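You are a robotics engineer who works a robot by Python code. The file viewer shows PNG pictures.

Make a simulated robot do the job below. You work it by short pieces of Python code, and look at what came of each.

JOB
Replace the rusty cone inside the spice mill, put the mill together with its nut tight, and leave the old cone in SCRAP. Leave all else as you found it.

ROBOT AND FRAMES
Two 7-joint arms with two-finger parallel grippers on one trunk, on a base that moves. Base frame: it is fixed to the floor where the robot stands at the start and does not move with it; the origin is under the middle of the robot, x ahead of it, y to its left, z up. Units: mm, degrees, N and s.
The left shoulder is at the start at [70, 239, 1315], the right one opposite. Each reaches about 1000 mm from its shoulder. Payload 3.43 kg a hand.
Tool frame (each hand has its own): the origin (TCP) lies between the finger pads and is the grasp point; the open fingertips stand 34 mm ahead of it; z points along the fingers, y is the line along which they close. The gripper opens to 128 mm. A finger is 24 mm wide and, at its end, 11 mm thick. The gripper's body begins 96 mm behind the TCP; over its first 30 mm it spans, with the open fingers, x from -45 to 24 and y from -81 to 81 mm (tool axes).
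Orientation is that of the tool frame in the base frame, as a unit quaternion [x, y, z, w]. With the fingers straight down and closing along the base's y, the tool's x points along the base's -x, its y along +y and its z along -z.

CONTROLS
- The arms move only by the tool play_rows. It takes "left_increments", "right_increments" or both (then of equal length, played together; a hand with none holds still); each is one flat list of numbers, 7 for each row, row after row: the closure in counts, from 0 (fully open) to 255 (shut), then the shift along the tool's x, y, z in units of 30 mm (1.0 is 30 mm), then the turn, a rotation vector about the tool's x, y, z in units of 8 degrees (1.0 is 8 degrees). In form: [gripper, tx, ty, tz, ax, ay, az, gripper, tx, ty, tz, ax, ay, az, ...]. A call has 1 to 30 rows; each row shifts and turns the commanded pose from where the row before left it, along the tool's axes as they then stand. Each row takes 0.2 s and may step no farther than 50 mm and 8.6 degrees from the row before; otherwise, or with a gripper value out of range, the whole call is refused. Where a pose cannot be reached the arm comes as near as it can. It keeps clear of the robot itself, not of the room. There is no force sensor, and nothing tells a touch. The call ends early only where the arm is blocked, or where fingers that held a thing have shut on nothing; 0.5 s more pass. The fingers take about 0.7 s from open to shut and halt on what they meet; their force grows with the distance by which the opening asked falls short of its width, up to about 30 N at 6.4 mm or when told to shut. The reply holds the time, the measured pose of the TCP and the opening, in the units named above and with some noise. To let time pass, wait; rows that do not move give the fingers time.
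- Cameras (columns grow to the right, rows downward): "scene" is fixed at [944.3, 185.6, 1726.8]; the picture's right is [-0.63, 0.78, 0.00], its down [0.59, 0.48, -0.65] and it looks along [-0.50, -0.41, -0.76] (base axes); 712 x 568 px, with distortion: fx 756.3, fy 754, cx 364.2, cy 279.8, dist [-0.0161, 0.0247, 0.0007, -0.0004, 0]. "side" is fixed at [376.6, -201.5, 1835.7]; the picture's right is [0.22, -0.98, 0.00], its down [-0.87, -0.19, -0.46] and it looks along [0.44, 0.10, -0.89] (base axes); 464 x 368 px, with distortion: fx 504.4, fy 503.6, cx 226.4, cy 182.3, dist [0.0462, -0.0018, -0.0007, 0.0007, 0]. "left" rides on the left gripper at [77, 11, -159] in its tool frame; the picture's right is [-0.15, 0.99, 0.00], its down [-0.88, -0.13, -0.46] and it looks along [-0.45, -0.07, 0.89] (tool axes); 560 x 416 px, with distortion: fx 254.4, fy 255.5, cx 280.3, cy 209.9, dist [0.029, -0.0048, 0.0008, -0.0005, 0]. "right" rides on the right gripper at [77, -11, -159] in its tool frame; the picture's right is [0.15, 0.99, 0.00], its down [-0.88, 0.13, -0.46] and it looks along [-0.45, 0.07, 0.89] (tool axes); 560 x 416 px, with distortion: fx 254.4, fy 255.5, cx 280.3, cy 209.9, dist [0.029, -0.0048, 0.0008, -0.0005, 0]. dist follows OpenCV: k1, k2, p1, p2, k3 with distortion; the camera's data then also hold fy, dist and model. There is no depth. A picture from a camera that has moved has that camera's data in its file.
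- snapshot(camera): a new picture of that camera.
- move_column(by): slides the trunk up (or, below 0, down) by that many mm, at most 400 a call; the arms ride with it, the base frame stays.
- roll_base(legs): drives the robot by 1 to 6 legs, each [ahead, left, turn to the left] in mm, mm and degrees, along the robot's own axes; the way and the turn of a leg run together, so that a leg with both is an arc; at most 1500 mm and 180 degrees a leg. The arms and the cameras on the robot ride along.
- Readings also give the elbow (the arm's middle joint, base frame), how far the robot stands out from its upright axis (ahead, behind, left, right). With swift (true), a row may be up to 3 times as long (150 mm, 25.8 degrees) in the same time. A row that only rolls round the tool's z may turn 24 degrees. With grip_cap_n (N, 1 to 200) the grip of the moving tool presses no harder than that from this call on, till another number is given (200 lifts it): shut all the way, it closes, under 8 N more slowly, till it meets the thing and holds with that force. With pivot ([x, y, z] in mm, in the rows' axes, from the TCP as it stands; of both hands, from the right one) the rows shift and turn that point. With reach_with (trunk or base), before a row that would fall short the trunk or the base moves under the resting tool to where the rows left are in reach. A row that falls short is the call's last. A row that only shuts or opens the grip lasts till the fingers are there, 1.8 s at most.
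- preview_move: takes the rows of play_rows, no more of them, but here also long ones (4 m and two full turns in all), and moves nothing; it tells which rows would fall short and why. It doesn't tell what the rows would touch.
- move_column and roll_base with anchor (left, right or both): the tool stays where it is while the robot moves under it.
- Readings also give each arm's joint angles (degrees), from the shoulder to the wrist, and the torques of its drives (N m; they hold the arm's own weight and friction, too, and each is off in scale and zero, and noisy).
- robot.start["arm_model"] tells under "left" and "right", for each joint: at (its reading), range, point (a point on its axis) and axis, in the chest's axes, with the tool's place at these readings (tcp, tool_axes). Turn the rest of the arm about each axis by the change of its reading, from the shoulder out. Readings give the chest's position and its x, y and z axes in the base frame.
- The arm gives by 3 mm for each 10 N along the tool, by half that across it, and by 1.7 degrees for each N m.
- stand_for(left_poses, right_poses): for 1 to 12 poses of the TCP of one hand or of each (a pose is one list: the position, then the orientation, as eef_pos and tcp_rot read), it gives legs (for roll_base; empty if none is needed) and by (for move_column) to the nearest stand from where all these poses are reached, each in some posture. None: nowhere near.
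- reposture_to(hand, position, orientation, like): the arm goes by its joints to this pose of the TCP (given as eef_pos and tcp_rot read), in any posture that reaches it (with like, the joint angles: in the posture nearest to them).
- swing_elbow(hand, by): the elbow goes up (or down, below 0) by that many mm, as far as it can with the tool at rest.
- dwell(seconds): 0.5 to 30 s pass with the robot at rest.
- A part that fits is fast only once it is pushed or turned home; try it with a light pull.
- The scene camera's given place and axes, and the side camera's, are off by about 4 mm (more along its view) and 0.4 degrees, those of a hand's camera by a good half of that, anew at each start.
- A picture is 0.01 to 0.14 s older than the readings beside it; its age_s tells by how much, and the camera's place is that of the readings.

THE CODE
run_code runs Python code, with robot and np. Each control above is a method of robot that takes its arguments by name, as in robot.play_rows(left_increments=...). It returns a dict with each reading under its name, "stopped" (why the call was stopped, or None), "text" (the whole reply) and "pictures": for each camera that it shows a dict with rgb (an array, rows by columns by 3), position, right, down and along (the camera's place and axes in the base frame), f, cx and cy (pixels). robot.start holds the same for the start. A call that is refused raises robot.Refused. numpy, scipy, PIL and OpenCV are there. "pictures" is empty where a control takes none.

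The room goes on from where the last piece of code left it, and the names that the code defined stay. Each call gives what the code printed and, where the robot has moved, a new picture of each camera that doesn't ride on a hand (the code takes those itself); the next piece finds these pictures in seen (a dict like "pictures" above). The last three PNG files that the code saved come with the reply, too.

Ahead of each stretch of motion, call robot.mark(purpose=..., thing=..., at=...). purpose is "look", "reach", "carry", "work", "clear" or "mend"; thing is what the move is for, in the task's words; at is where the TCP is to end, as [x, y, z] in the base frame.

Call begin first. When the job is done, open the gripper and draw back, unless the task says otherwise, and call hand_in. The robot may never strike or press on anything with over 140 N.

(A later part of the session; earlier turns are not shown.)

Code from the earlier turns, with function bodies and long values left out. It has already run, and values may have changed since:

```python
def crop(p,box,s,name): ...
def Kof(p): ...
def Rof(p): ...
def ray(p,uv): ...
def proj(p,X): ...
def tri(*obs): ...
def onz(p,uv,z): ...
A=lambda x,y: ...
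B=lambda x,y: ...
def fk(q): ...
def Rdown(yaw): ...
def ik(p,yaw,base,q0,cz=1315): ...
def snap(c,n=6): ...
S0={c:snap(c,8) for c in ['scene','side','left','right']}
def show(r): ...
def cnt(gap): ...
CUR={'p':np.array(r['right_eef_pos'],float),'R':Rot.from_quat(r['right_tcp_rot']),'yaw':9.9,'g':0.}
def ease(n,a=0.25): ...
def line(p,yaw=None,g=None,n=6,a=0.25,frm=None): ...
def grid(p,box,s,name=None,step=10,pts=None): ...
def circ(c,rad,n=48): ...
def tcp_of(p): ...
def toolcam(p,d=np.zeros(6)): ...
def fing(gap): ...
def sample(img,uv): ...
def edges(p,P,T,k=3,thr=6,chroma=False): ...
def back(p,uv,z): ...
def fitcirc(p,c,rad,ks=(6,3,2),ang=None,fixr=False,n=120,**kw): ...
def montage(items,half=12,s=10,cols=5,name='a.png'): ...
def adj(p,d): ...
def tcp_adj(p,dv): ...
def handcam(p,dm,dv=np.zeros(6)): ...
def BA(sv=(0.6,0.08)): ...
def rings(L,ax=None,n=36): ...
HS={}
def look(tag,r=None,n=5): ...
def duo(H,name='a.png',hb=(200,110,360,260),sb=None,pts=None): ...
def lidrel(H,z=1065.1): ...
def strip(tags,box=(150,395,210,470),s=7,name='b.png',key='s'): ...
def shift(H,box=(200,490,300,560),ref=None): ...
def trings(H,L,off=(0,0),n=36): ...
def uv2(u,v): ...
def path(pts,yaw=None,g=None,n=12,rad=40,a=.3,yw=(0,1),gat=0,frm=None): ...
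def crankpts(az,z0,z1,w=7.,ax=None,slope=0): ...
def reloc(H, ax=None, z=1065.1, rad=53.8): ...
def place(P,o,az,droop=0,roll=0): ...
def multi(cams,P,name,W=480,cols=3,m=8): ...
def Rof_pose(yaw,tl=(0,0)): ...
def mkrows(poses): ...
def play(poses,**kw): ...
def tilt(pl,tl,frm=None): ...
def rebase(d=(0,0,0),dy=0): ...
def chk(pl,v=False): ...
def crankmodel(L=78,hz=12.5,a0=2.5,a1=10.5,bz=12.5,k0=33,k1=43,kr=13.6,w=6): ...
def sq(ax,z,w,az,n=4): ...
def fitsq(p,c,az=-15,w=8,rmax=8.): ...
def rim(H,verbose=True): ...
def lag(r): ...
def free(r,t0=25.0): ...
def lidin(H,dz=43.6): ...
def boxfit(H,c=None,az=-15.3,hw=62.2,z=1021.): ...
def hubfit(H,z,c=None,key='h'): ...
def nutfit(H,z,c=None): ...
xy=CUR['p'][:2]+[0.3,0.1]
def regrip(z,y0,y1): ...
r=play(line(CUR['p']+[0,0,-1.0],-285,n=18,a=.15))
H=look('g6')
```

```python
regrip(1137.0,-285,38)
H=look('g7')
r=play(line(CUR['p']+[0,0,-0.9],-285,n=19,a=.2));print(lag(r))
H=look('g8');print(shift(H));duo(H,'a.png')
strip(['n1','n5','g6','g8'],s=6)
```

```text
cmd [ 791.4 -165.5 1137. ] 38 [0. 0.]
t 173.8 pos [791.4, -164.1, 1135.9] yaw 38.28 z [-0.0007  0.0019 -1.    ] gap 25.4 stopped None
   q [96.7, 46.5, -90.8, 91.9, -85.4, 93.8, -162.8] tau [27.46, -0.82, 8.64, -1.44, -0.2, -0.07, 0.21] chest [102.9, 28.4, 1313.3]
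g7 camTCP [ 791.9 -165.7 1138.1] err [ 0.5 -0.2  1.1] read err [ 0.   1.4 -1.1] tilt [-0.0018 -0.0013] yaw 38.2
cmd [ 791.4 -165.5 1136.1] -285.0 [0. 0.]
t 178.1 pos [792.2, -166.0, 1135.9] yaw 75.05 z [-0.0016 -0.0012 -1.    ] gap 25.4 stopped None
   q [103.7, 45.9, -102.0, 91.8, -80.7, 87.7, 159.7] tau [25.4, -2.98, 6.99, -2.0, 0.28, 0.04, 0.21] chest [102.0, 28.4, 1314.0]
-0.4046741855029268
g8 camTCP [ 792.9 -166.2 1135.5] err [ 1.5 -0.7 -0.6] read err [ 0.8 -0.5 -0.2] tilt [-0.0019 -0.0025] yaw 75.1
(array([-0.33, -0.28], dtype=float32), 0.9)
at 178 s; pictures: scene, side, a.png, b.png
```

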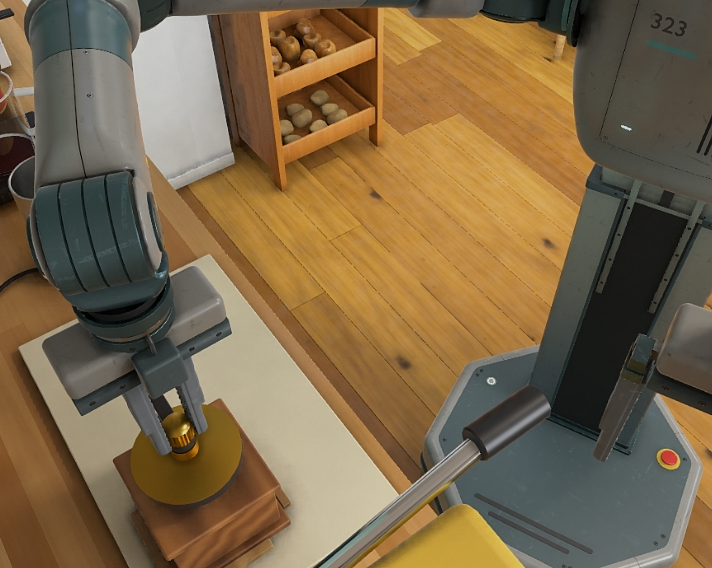

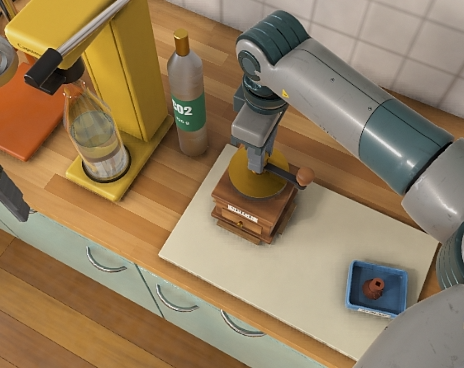

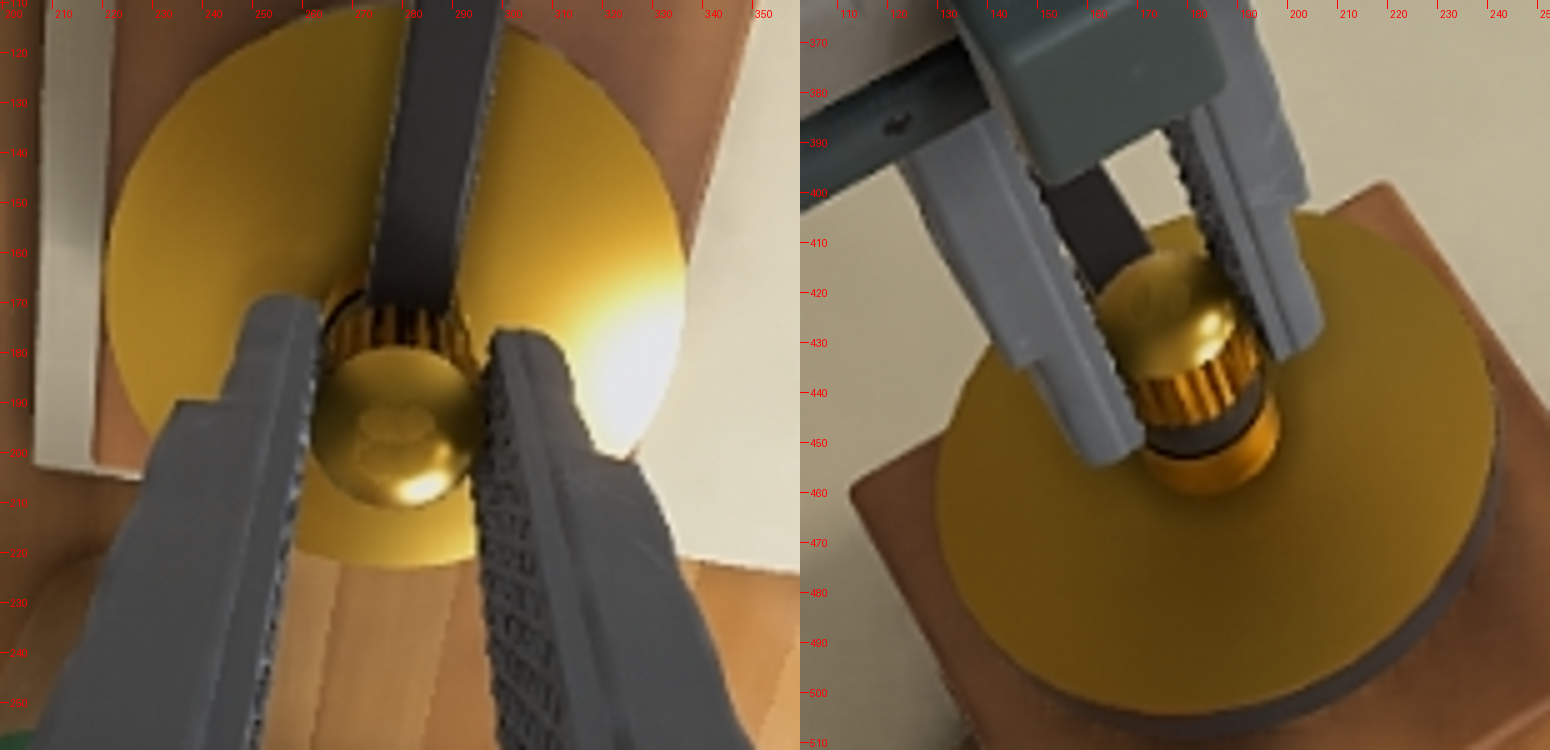

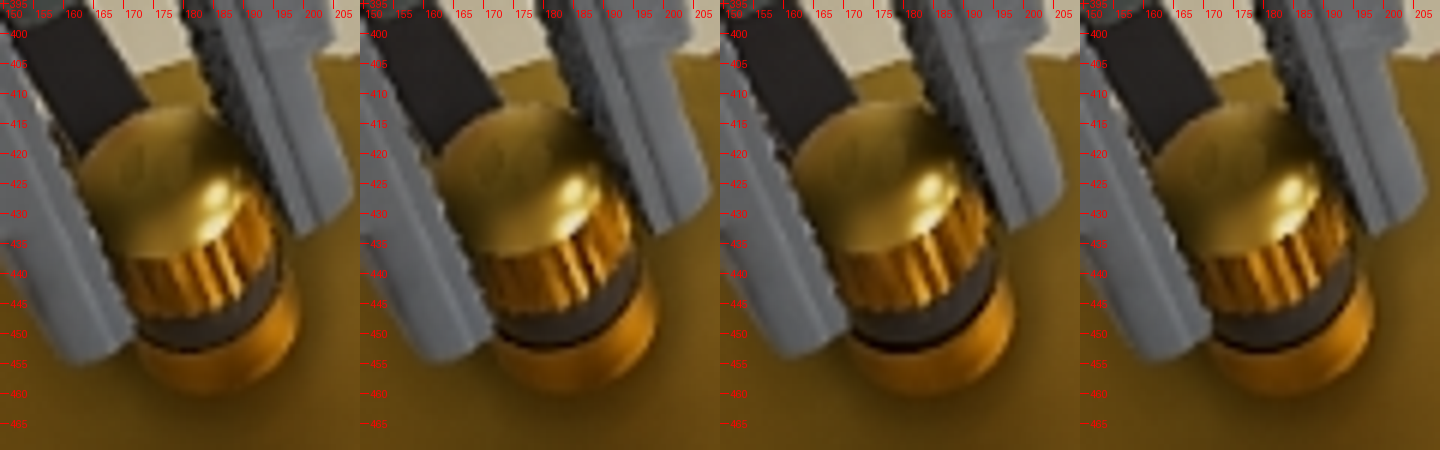

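```python
regrip(1136.0,-285,38)
H=look('g9');tags=['g9']
for y in(-45,-90,-135,-180,-225,-265):
    d=abs(y-CUR['yaw'])
    r=play(line(CUR['p']+[0,0,-d/360],y,n=int(d/12)+1,a=.25))
    H=look('t%d'%-y,n=3);tags.append('t%d'%-y)
    if r['right_joint torques'][6]>0.33 or r['stopped']:break
print(shift(H));duo(H,'a.png')
strip(tags,(258,160,300,215),5,'b.png','h')
```

```text
cmd [ 791.4 -165.5 1136. ] 38 [0. 0.]
t 183.3 pos [790.2, -165.9, 1135.5] yaw 38.28 z [ 0.0044 -0.0006 -1.    ] gap 25.8 stopped None
   q [96.6, 46.6, -91.1, 92.3, -85.6, 93.4, -162.4] tau [27.52, -2.52, 8.25, -1.52, 0.14, -0.2, 0.14] chest [102.4, 28.2, 1314.3]
g9 camTCP [ 792.2 -166.2 1136.2] err [ 0.8 -0.7  0.2] read err [-1.2 -0.4 -0.5] tilt [ 0.0026 -0.001 ] yaw 38.18
cmd [ 791.4 -165.5 1135.8] -45.0 [0. 0.]
t 185.3 pos [790.5, -163.7, 1134.1] yaw -45.03 z [-0.0008 -0.0018 -1.    ] gap 25.8 stopped None
   q [97.7, 46.3, -92.7, 92.0, -84.8, 92.7, -79.3] tau [27.87, -2.4, 8.85, -2.41, -0.34, -0.53, 0.19] chest [102.3, 29.6, 1313.4]
t45 camTCP [ 791.7 -164.7 1135.1] err [ 0.3  0.8 -0.6] read err [-0.9  1.8 -1.7] tilt [-0.0018 -0.0029] yaw -45.01
cmd [ 791.4 -165.5 1135.6] -90.0 [0. 0.]
t 186.7 pos [791.0, -163.5, 1133.9] yaw -90.0 z [-0.0014 -0.0014 -1.    ] gap 25.8 stopped None
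   q [99.1, 46.3, -95.0, 92.0, -83.9, 91.3, -34.5] tau [29.34, -1.22, 8.67, -1.85, -0.08, 0.31, 0.22] chest [102.6, 29.4, 1316.7]
t90 camTCP [ 792.  -165.3 1135.5] err [ 0.6  0.2 -0.2] read err [-0.4  2.  -1.7] tilt [-0.0015 -0.0001] yaw -89.97
cmd [ 791.4 -165.5 1135.5] -135.0 [0. 0.]
t 188.5 pos [791.8, -164.2, 1135.8] yaw -134.97 z [-0.0045  0.0003 -1.    ] gap 25.8 stopped None
   q [100.5, 46.3, -97.0, 91.9, -82.8, 90.3, 10.2] tau [29.85, -0.62, 8.98, -2.08, 0.0, 0.72, 0.17] chest [103.7, 28.3, 1313.2]
t135 camTCP [ 793.2 -165.4 1135.8] err [1.8 0.1 0.3] read err [0.4 1.3 0.3] tilt [-0.001   0.0005] yaw -135.0
cmd [ 791.4 -165.5 1135.4] -180.0 [0. 0.]
t 189.9 pos [792.3, -165.8, 1135.0] yaw -179.66 z [-0.     0.004 -1.   ] gap 25.8 stopped None
   q [100.9, 46.5, -97.4, 92.3, -82.7, 89.9, 55.0] tau [29.41, -1.76, 9.89, -1.8, 0.51, 0.72, 0.11] chest [104.1, 29.2, 1313.6]
t180 camTCP [ 791.8 -166.3 1135.1] err [ 0.4 -0.8 -0.3] read err [ 0.9 -0.3 -0.4] tilt [0.0006 0.0028] yaw -179.79
cmd [ 791.4 -165.5 1135.3] -225.0 [0. 0.]
t 191.2 pos [792.0, -165.9, 1134.7] yaw 135.18 z [-0.0011  0.0026 -1.    ] gap 25.8 stopped None
   q [101.9, 46.4, -99.3, 92.3, -82.0, 88.8, 100.0] tau [30.16, -2.56, 9.88, -2.21, 0.53, 0.22, 0.24] chest [104.6, 28.2, 1314.0]
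t225 camTCP [ 792.  -165.8 1133.7] err [ 0.6 -0.3 -1.6] read err [ 0.6 -0.4 -0.6] tilt [0.0002 0.0018] yaw 135.13
cmd [ 791.4 -165.5 1135.2] -265.0 [0. 0.]
t 193.0 pos [791.6, -166.9, 1134.2] yaw 95.11 z [ 0.0027  0.003  -1.    ] gap 25.8 stopped None
   q [103.3, 46.2, -101.5, 92.5, -81.2, 87.5, 140.1] tau [30.72, -4.51, 10.73, -2.11, 0.54, -0.06, 0.2] chest [104.5, 28.1, 1314.4]
t265 camTCP [ 790.7 -166.7 1134.1] err [-0.7 -1.2 -1. ] read err [ 0.2 -1.4 -1. ] tilt [0.001  0.0007] yaw 95.01
(array([-0.27, -0.52], dtype=float32), 0.89)
at 193 s; pictures: scene, side, a.png, b.png
```

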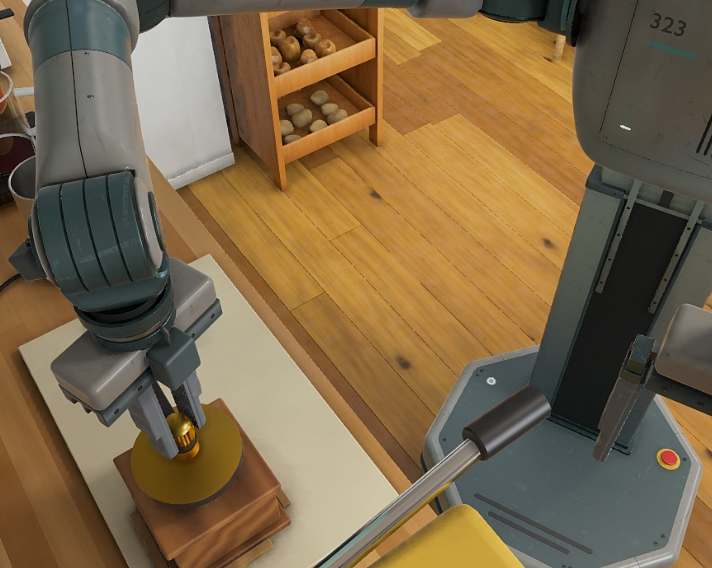

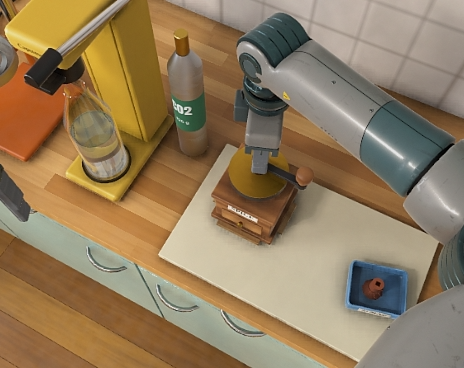

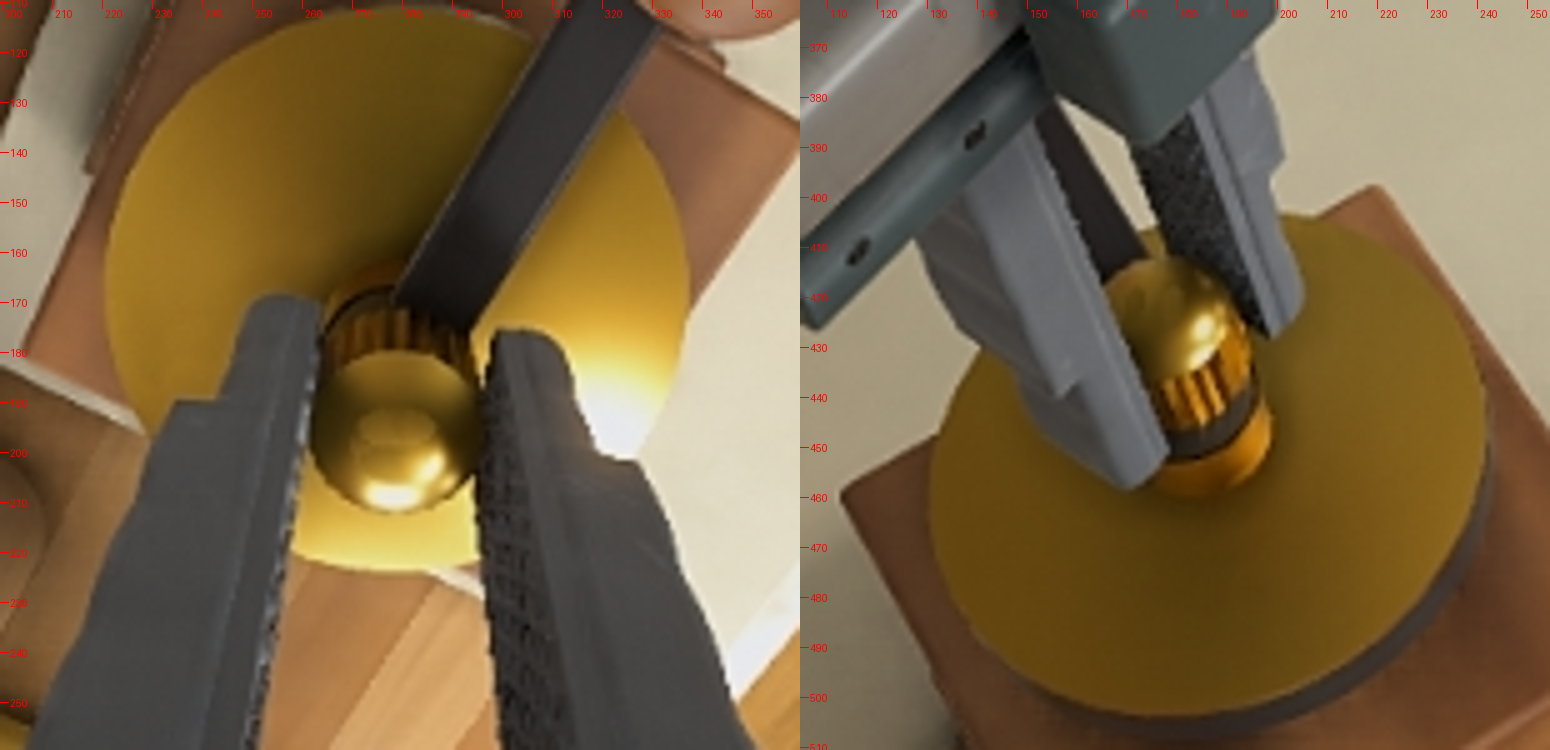

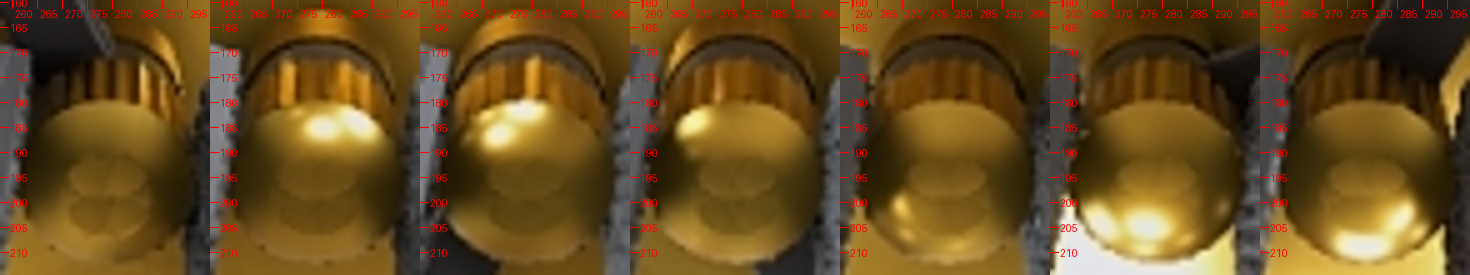

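```python
r=play(line(CUR['p']+[0,0,-0.6],-290,n=3,a=.25))
H=look('t290');print(shift(H))
strip(['n1','n5','g8','t290'],s=6)
strip(['n1','n5','g8','t290'],(250,45,330,130),4.5,'a.png','h')
```

```text
cmd [ 791.4 -165.5 1134.6] -290.0 [0. 0.]
t 194.2 pos [791.2, -166.5, 1134.1] yaw 70.21 z [ 0.0033  0.0023 -1.    ] gap 25.8 stopped None
   q [103.6, 46.1, -102.1, 92.5, -81.0, 87.2, 165.0] tau [31.24, -4.51, 10.59, -2.97, 0.06, -0.51, 0.22] chest [103.6, 28.6, 1314.7]
t290 camTCP [ 790.5 -165.3 1133.9] err [-0.9  0.2 -0.6] read err [-0.2 -1.  -0.5] tilt [ 0.0014 -0.001 ] yaw 70.13
(array([-0.12, -0.27], dtype=float32), 0.92)
at 194 s; pictures: scene, side, b.png, a.png
```

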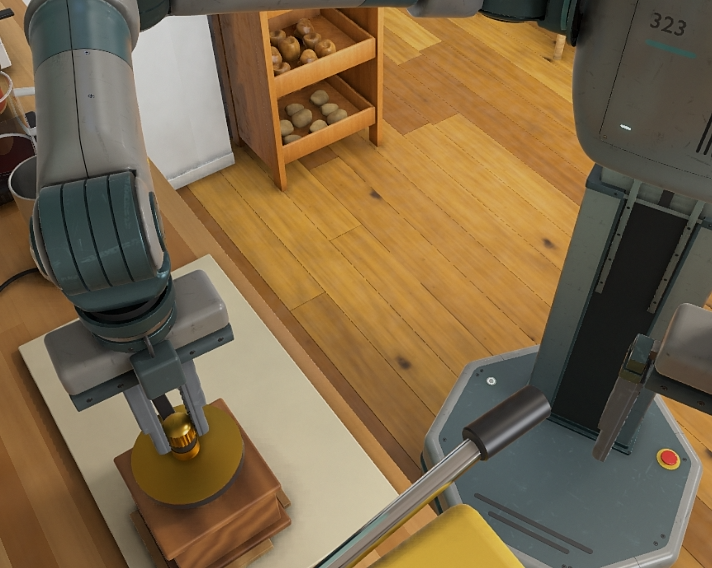

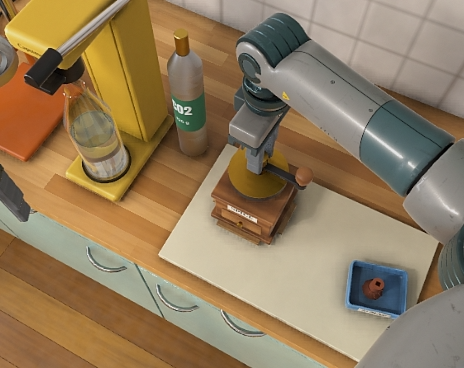

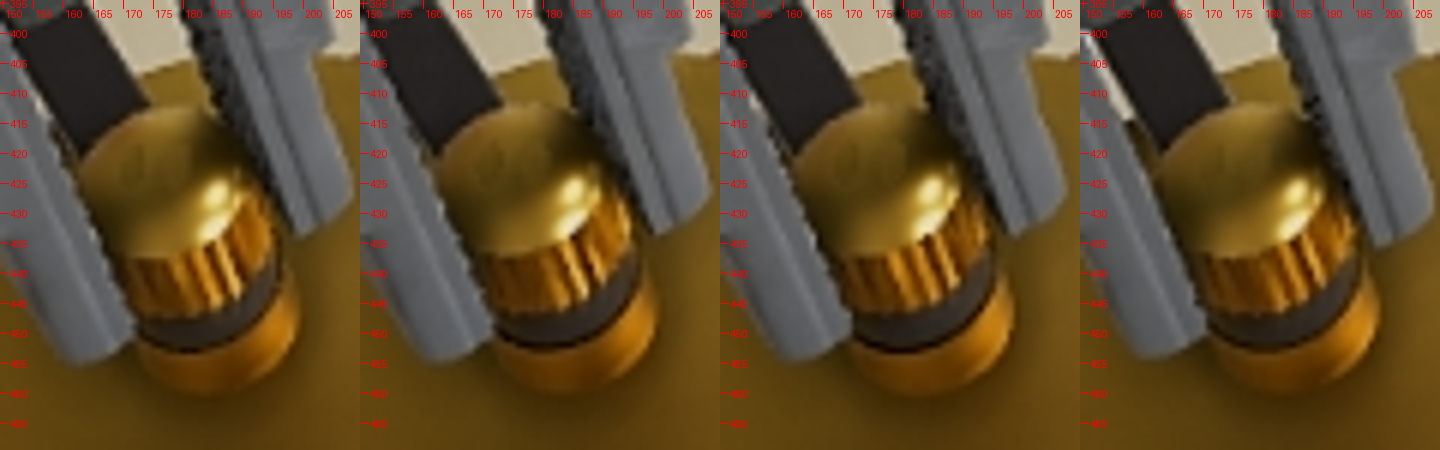

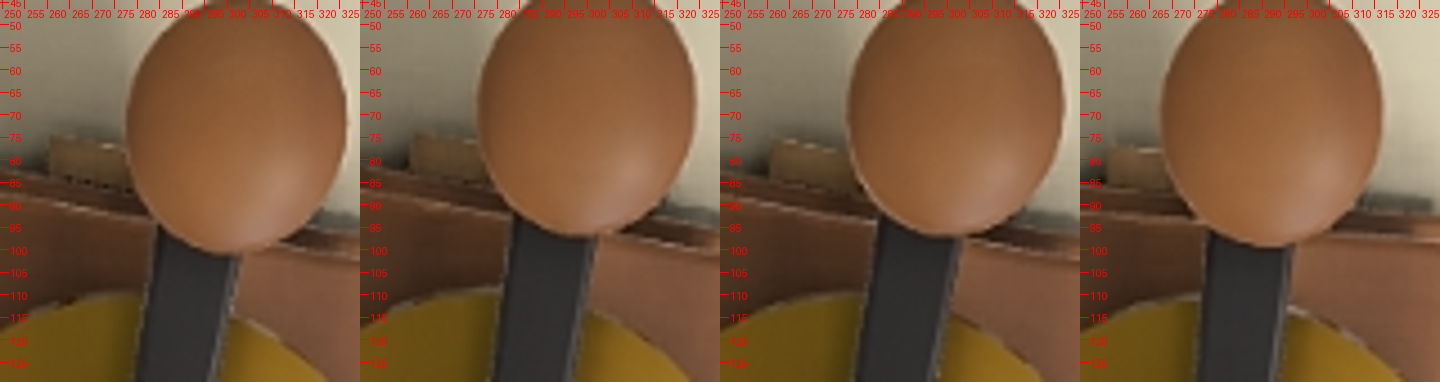

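```python
regrip(1135.3,-290,-105)
H=look('u0');tags=['u0']
for y in(-135,-165,-195,-225,-255,-285):
    d=abs(y-CUR['yaw'])
    r=play(line(CUR['p']+[0,0,-d/300],y,n=4,a=.25))
    H=look('u%d'%-y,n=4);tags.append('u%d'%-y);print(shift(H))
    if r['right_joint torques'][6]>0.33 or r['stopped']:break
duo(H,'a.png')
strip(tags,(258,160,300,215),5,'b.png','h')
```

```text
cmd [ 791.4 -165.5 1135.3] -105 [0. 0.]
t 198.6 pos [791.3, -164.4, 1137.7] yaw -104.54 z [-0.0024  0.0032 -1.    ] gap 25.9 stopped None
   q [99.0, 46.4, -94.5, 91.9, -83.8, 91.7, -20.0] tau [25.03, -1.53, 6.55, -2.42, -0.36, 0.26, 0.12] chest [101.7, 30.4, 1313.6]
u0 camTCP [ 790.9 -165.3 1137.3] err [-0.5  0.2  2. ] read err [-0.1  1.1  2.4] tilt [-0.0018  0.0021] yaw -104.67
cmd [ 791.4 -165.5 1135.2] -135.0 [0. 0.]
t 199.9 pos [791.4, -164.5, 1137.6] yaw -134.72 z [-0.0008  0.0018 -1.    ] gap 25.9 stopped None
   q [100.0, 46.4, -96.1, 92.1, -83.3, 90.7, 10.0] tau [25.0, -0.15, 5.74, -2.12, -0.31, 0.74, 0.23] chest [102.8, 29.6, 1314.6]
u135 camTCP [ 792.1 -165.  1136.4] err [0.7 0.5 1.2] read err [0.  1.  2.4] tilt [0.0015 0.0008] yaw -134.64
(array([-0.02, -0.13], dtype=float32), 0.93)
cmd [ 791.4 -165.5 1135.1] -165.0 [0. 0.]
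t 201.2 pos [791.5, -164.7, 1137.5] yaw -164.6 z [-0.002  -0.0003 -1.    ] gap 25.9 stopped None
   q [100.1, 46.3, -96.3, 92.0, -83.2, 90.6, 39.9] tau [26.35, -0.56, 7.01, -2.36, -0.58, 0.24, 0.16] chest [102.5, 29.3, 1314.6]
u165 camTCP [ 791.4 -164.4 1137.3] err [0.  1.1 2.2] read err [0.1 0.8 2.4] tilt [0.0002 0.0005] yaw -164.63
(array([-0.03, -0.13], dtype=float32), 0.93)
cmd [ 791.4 -165.5 1135. ] -195.0 [0. 0.]
t 202.5 pos [791.5, -164.8, 1137.4] yaw 165.41 z [ 0. -0. -1.] gap 25.9 stopped None
   q [101.0, 46.3, -97.8, 92.0, -82.6, 89.7, 69.9] tau [25.57, -2.35, 6.74, -1.88, -0.15, 0.03, 0.19] chest [102.6, 28.9, 1314.6]
u195 camTCP [ 791.5 -163.9 1137.6] err [0.1 1.6 2.6] read err [0.1 0.7 2.4] tilt [0.0016 0.    ] yaw 165.29
(array([-0.05, -0.14], dtype=float32), 0.93)
cmd [ 791.4 -165.5 1134.9] -225.0 [0. 0.]
t 203.8 pos [790.2, -164.6, 1137.4] yaw 135.33 z [ 0.0045  0.0003 -1.    ] gap 25.9 stopped None
   q [101.9, 46.2, -99.2, 92.2, -82.1, 88.9, 99.9] tau [26.03, -1.75, 6.58, -1.91, 0.01, 0.13, 0.16] chest [102.9, 29.0, 1315.0]
u225 camTCP [ 792.3 -164.  1136.6] err [0.9 1.5 1.7] read err [-1.2  0.9  2.5] tilt [0.0032 0.0008] yaw 135.29
(array([-0.07, -0.16], dtype=float32), 0.93)
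cmd [ 791.4 -165.5 1134.8] -255.0 [0. 0.]
t 205.2 pos [790.0, -164.6, 1137.3] yaw 105.53 z [ 0.0004 -0.0028 -1.    ] gap 25.9 stopped None
   q [103.5, 46.0, -101.6, 92.1, -81.1, 87.7, 129.6] tau [24.86, -2.86, 6.12, -1.96, 0.03, -0.02, 0.31] chest [102.6, 29.0, 1314.4]
u255 camTCP [ 792.5 -165.2 1137.5] err [1.1 0.3 2.7] read err [-1.4  0.9  2.5] tilt [ 0.0048 -0.0023] yaw 105.41
(array([-0.06, -0.15], dtype=float32), 0.93)
cmd [ 791.4 -165.5 1134.7] -285.0 [0. 0.]
t 206.5 pos [789.9, -164.9, 1137.1] yaw 75.87 z [ 0.0012 -0.0016 -1.    ] gap 25.9 stopped None
   q [103.9, 45.9, -102.2, 92.1, -80.8, 87.5, 159.0] tau [26.08, -2.85, 7.01, -2.49, 0.03, 0.02, 0.59] chest [102.9, 28.9, 1314.4]
u285 camTCP [ 792.  -166.  1135.7] err [ 0.6 -0.5  1. ] read err [-1.5  0.6  2.4] tilt [ 0.0014 -0.0028] yaw 75.82
(array([-0.06, -0.13], dtype=float32), 0.93)
at 207 s; pictures: scene, side, a.png, b.png
```

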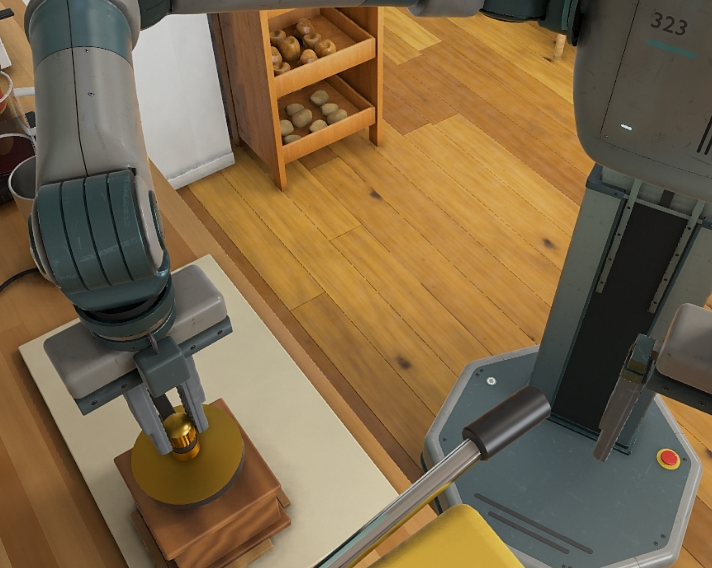

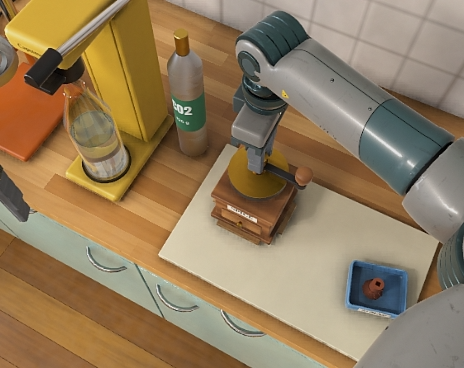

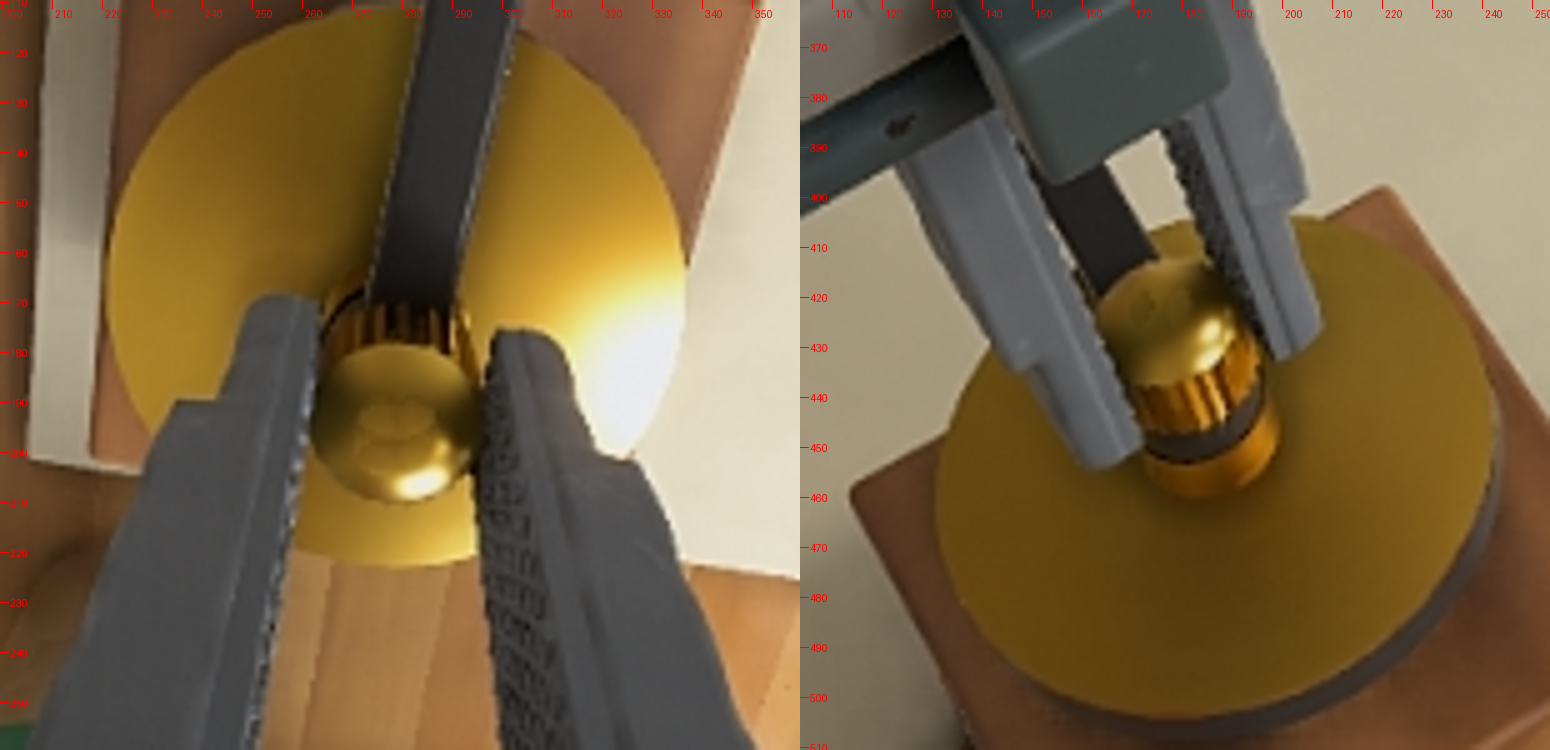

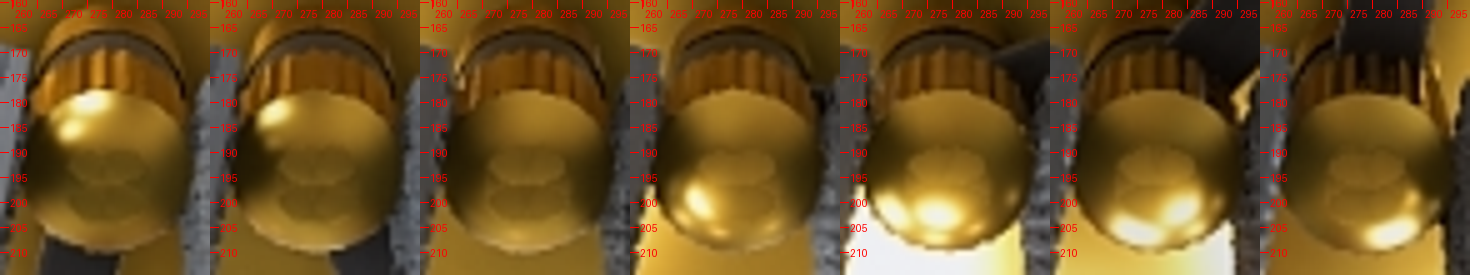

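```python
r=play(line(CUR['p'],-294,n=3,a=.25))
H=look('u294',n=6);print(shift(H))
strip(['u255','u285','u294'],(258,160,300,215),10,'a.png','h')
strip(['n1','u285','u294'],(158,405,205,465),10,'b.png','s')
```

```text
cmd [ 791.4 -165.5 1134.7] -294.0 [0. 0.]
t 207.7 pos [789.9, -164.6, 1136.9] yaw 66.49 z [ 0.0017  0.0011 -1.    ] gap 26.2 stopped None
   q [104.0, 46.0, -102.4, 92.2, -80.7, 87.2, 168.4] tau [25.52, -3.2, 6.62, -2.81, 0.06, 0.26, 0.41] chest [102.9, 28.9, 1314.4]
u294 camTCP [ 792.8 -166.1 1136.5] err [ 1.4 -0.6  1.8] read err [-1.5  0.9  2.2] tilt [ 0.0015 -0.0009] yaw 66.55
(array([-0.05, -0.13], dtype=float32), 0.93)
at 208 s; pictures: scene, side, a.png, b.png
```

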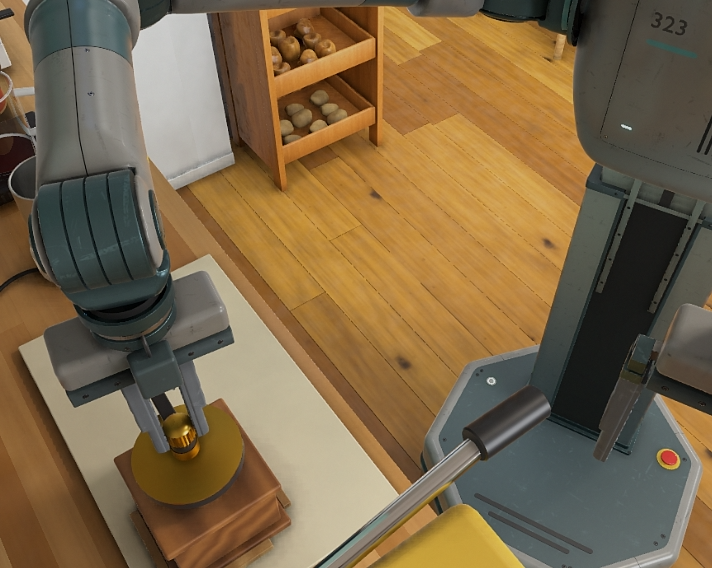

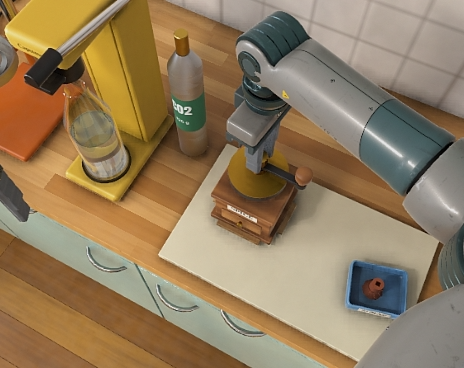

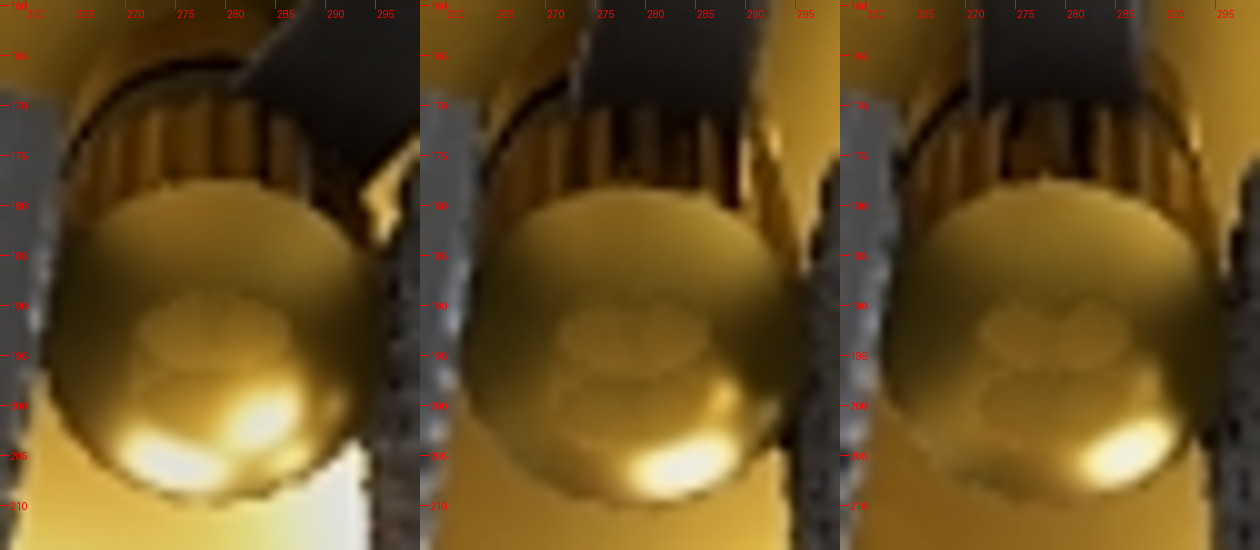

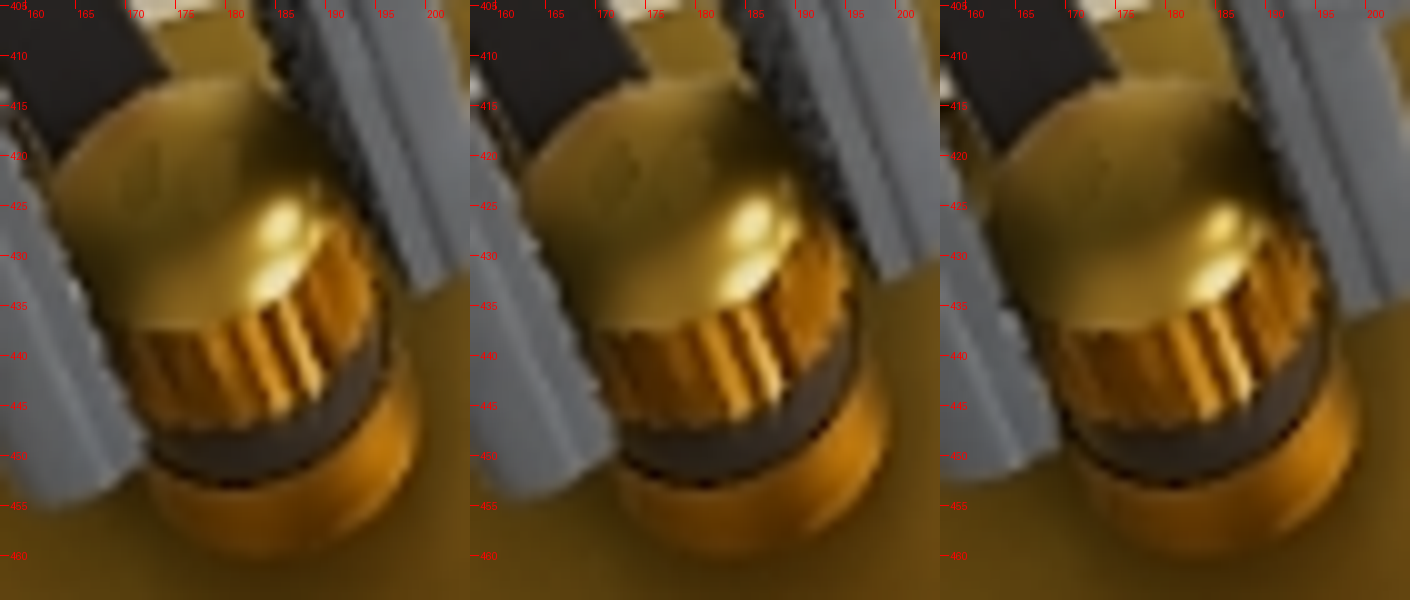

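```python
r=play(line(CUR['p']+[0,0,3.8],-293,n=2));print(lag(r))
H=look('v0');print(shift(H),shift(H,(170,432,192,462),HS['u294']['s']))
robot.mark(purpose='clear',thing='spice mill',at=[630,-230,1240])
p=CUR['p'].copy()
pl=[(p-[0,0,2],-293,cnt(42)),(p-[0,0,2],-293,cnt(42))]
r=play(pl)
pl=path([[p[0],p[1],1215],[630,-230,1240]],-230,0,n=12,rad=45,yw=(.15,1),gat=.45);chk(pl)
r=play(pl)
H=look('end');print(shift(H));print(r['text'])
HS['start']={'s':S0['scene']}
strip(['start','end'],(90,270,310,568),3.3,'a.png')
strip(['start','end'],(115,340,215,470),7,'b.png')
```

```text
cmd [ 791.4 -165.5 1138.5] -293.0 [0. 0.]
t 208.3 pos [789.9, -164.6, 1136.9] yaw 66.49 z [-0.0011  0.0017 -1.    ] gap 26.2 stopped None
   q [104.0, 46.1, -102.4, 92.4, -80.6, 87.2, 168.5] tau [30.79, -1.97, 10.08, -2.98, -0.07, 0.42, -0.01] chest [103.1, 30.1, 1314.4]
-1.842625542056794
v0 camTCP [ 792.8 -166.2 1136.4] err [ 1.4 -0.7 -2.1] read err [-1.5  0.9 -1.6] tilt [ 0.0008 -0.0014] yaw 66.57
(array([-0.07, -0.19], dtype=float32), 0.93) (array([-0.07, -0.05], dtype=float32), 0.99)
cmd [ 791.4 -165.5 1136.5] -293 [0. 0.]
t 209.1 pos [792.9, -166.6, 1137.1] yaw 67.16 z [ 0.0017  0.0011 -1.    ] gap 42.2 stopped None
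   q [104.0, 45.9, -102.3, 92.0, -80.5, 87.3, 167.6] tau [26.89, -3.28, 8.11, -2.0, 0.1, 0.09, 0.1] chest [102.8, 29.9, 1314.6]
12 rows; max step 28.4 6.2
cmd [ 630. -230. 1240.] -230.0 [0. 0.]
t 212.1 pos [631.4, -230.1, 1240.6] yaw 130.31 z [-0.0027 -0.001  -1.    ] gap 127.5 stopped None
   q [115.0, 63.2, -93.8, 119.4, -71.2, 100.5, 117.2] tau [18.6, -6.38, 7.23, -3.67, 0.01, -0.02, 0.12] chest [102.9, 28.2, 1315.2]
end camTCP [ 630.4 -229.8 1240.1] err [0.4 0.2 0.1] read err [ 1.4 -0.1  0.6] tilt [ 0.0004 -0.0017] yaw 130.16
(array([-0.27, -0.58], dtype=float32), 0.89)
clock: 212.1
left_eef_pos: [584.5, 218.1, 1192.3]
left_tcp_rot: [-0.087, 0.996, 0.001, -0.001]
left_finger_gap: 128.1
left_joint angles: [102.2, 31.2, -86.6, 115.0, -76.5, 94.3, -95.4]
left_joint torques: [26.67, -1.1, 9.29, -0.41, 0.07, -0.1, -0.02]
left_elbow: [461.3, 533.1, 1397.0]
right_eef_pos: [631.4, -230.1, 1240.6]
right_tcp_rot: [0.907, -0.42, -0.001, 0.001]
right_finger_gap: 127.5
right_joint angles: [115.0, 63.2, -93.8, 119.4, -71.2, 100.5, 117.2]
right_joint torques: [18.6, -6.38, 7.23, -3.67, 0.01, -0.02, 0.12]
right_elbow: [468.4, -521.6, 1404.9]
right joints allow a turn about the tool's z of: [50.0, -290.0]
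trunk travel left (down, up): [-795.0, 145.0]
robot x, y, heading: [100.3, 25.8, 10.3]
stands out: [558.0, 299.0, 500.0, 682.0]
chest position: [102.9, 28.2, 1315.2]
chest axes: [[0.9849, 0.1731, -0.004], [-0.1731, 0.9849, 0.0009], [0.004, -0.0002, 1.0]]
at 212 s; pictures: scene, side, a.png, b.png
```

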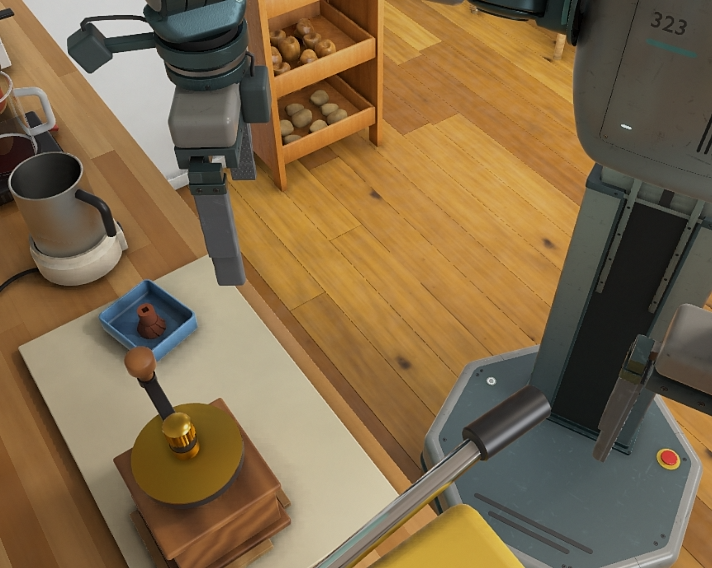

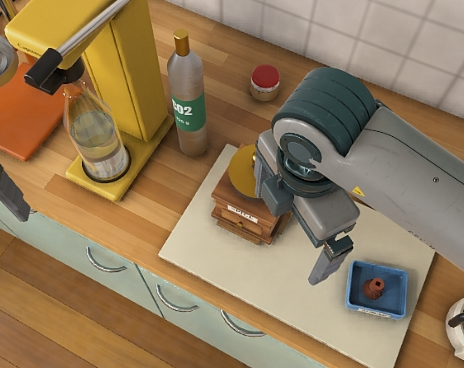

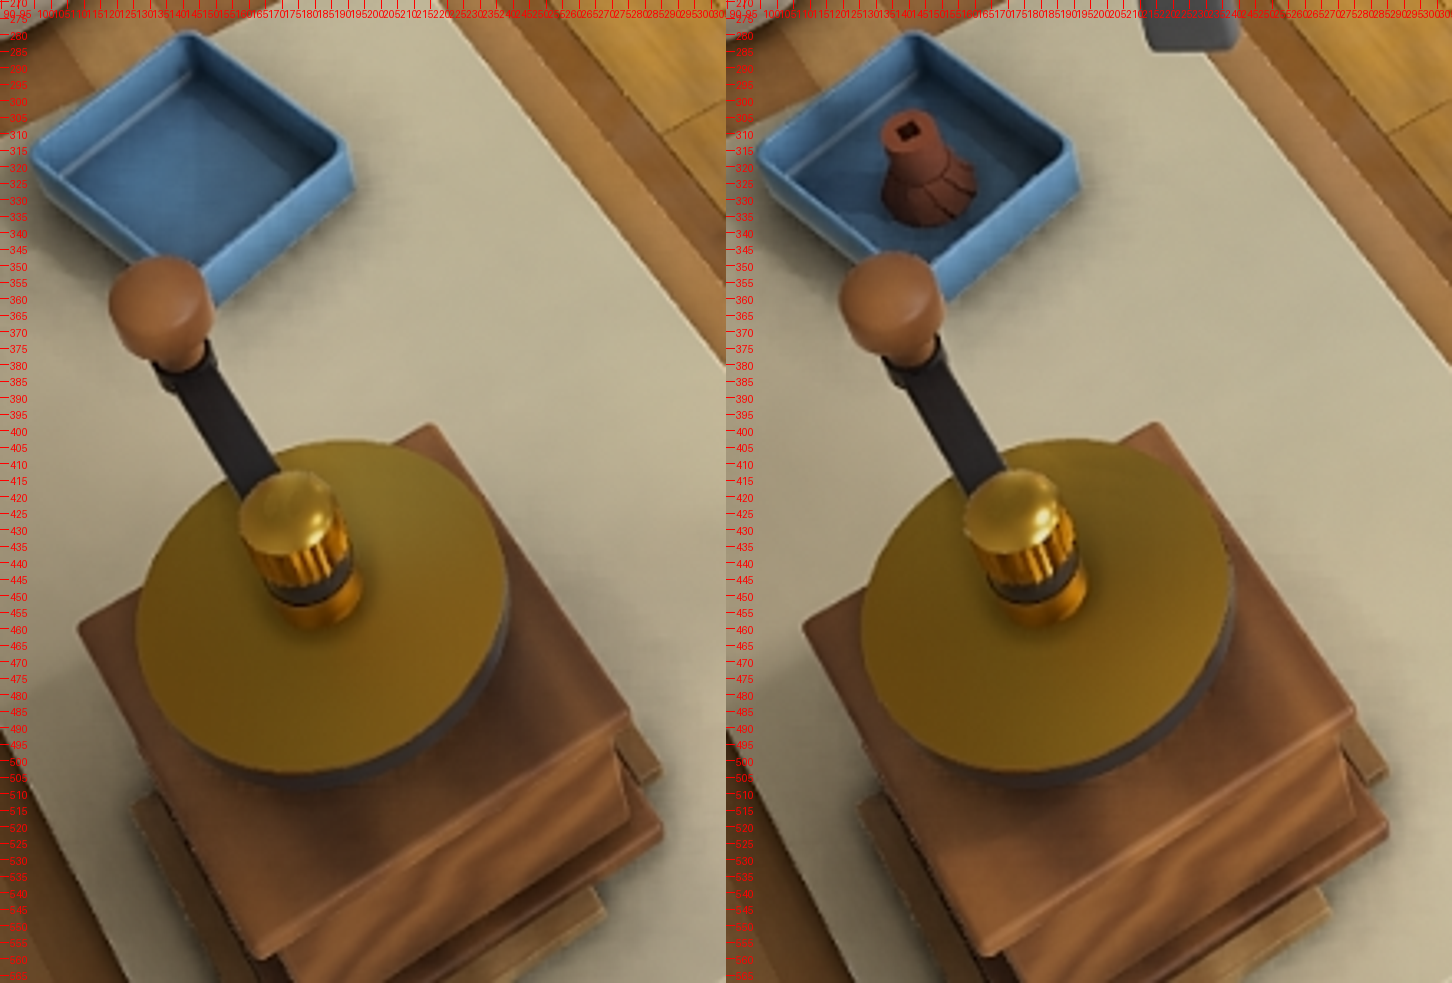

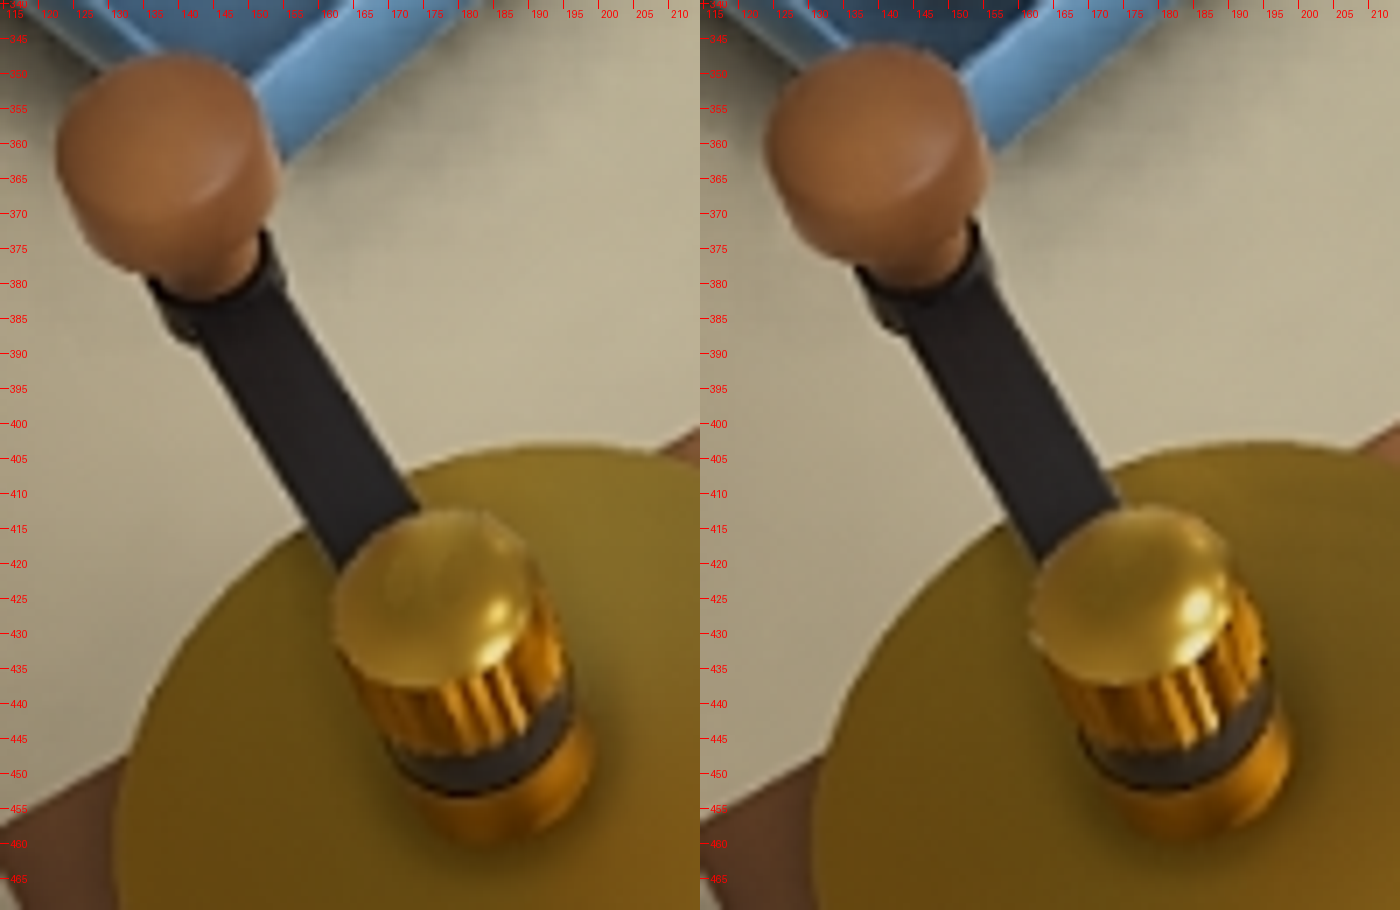

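Request:
hand_in()

```text
Handed in.
```

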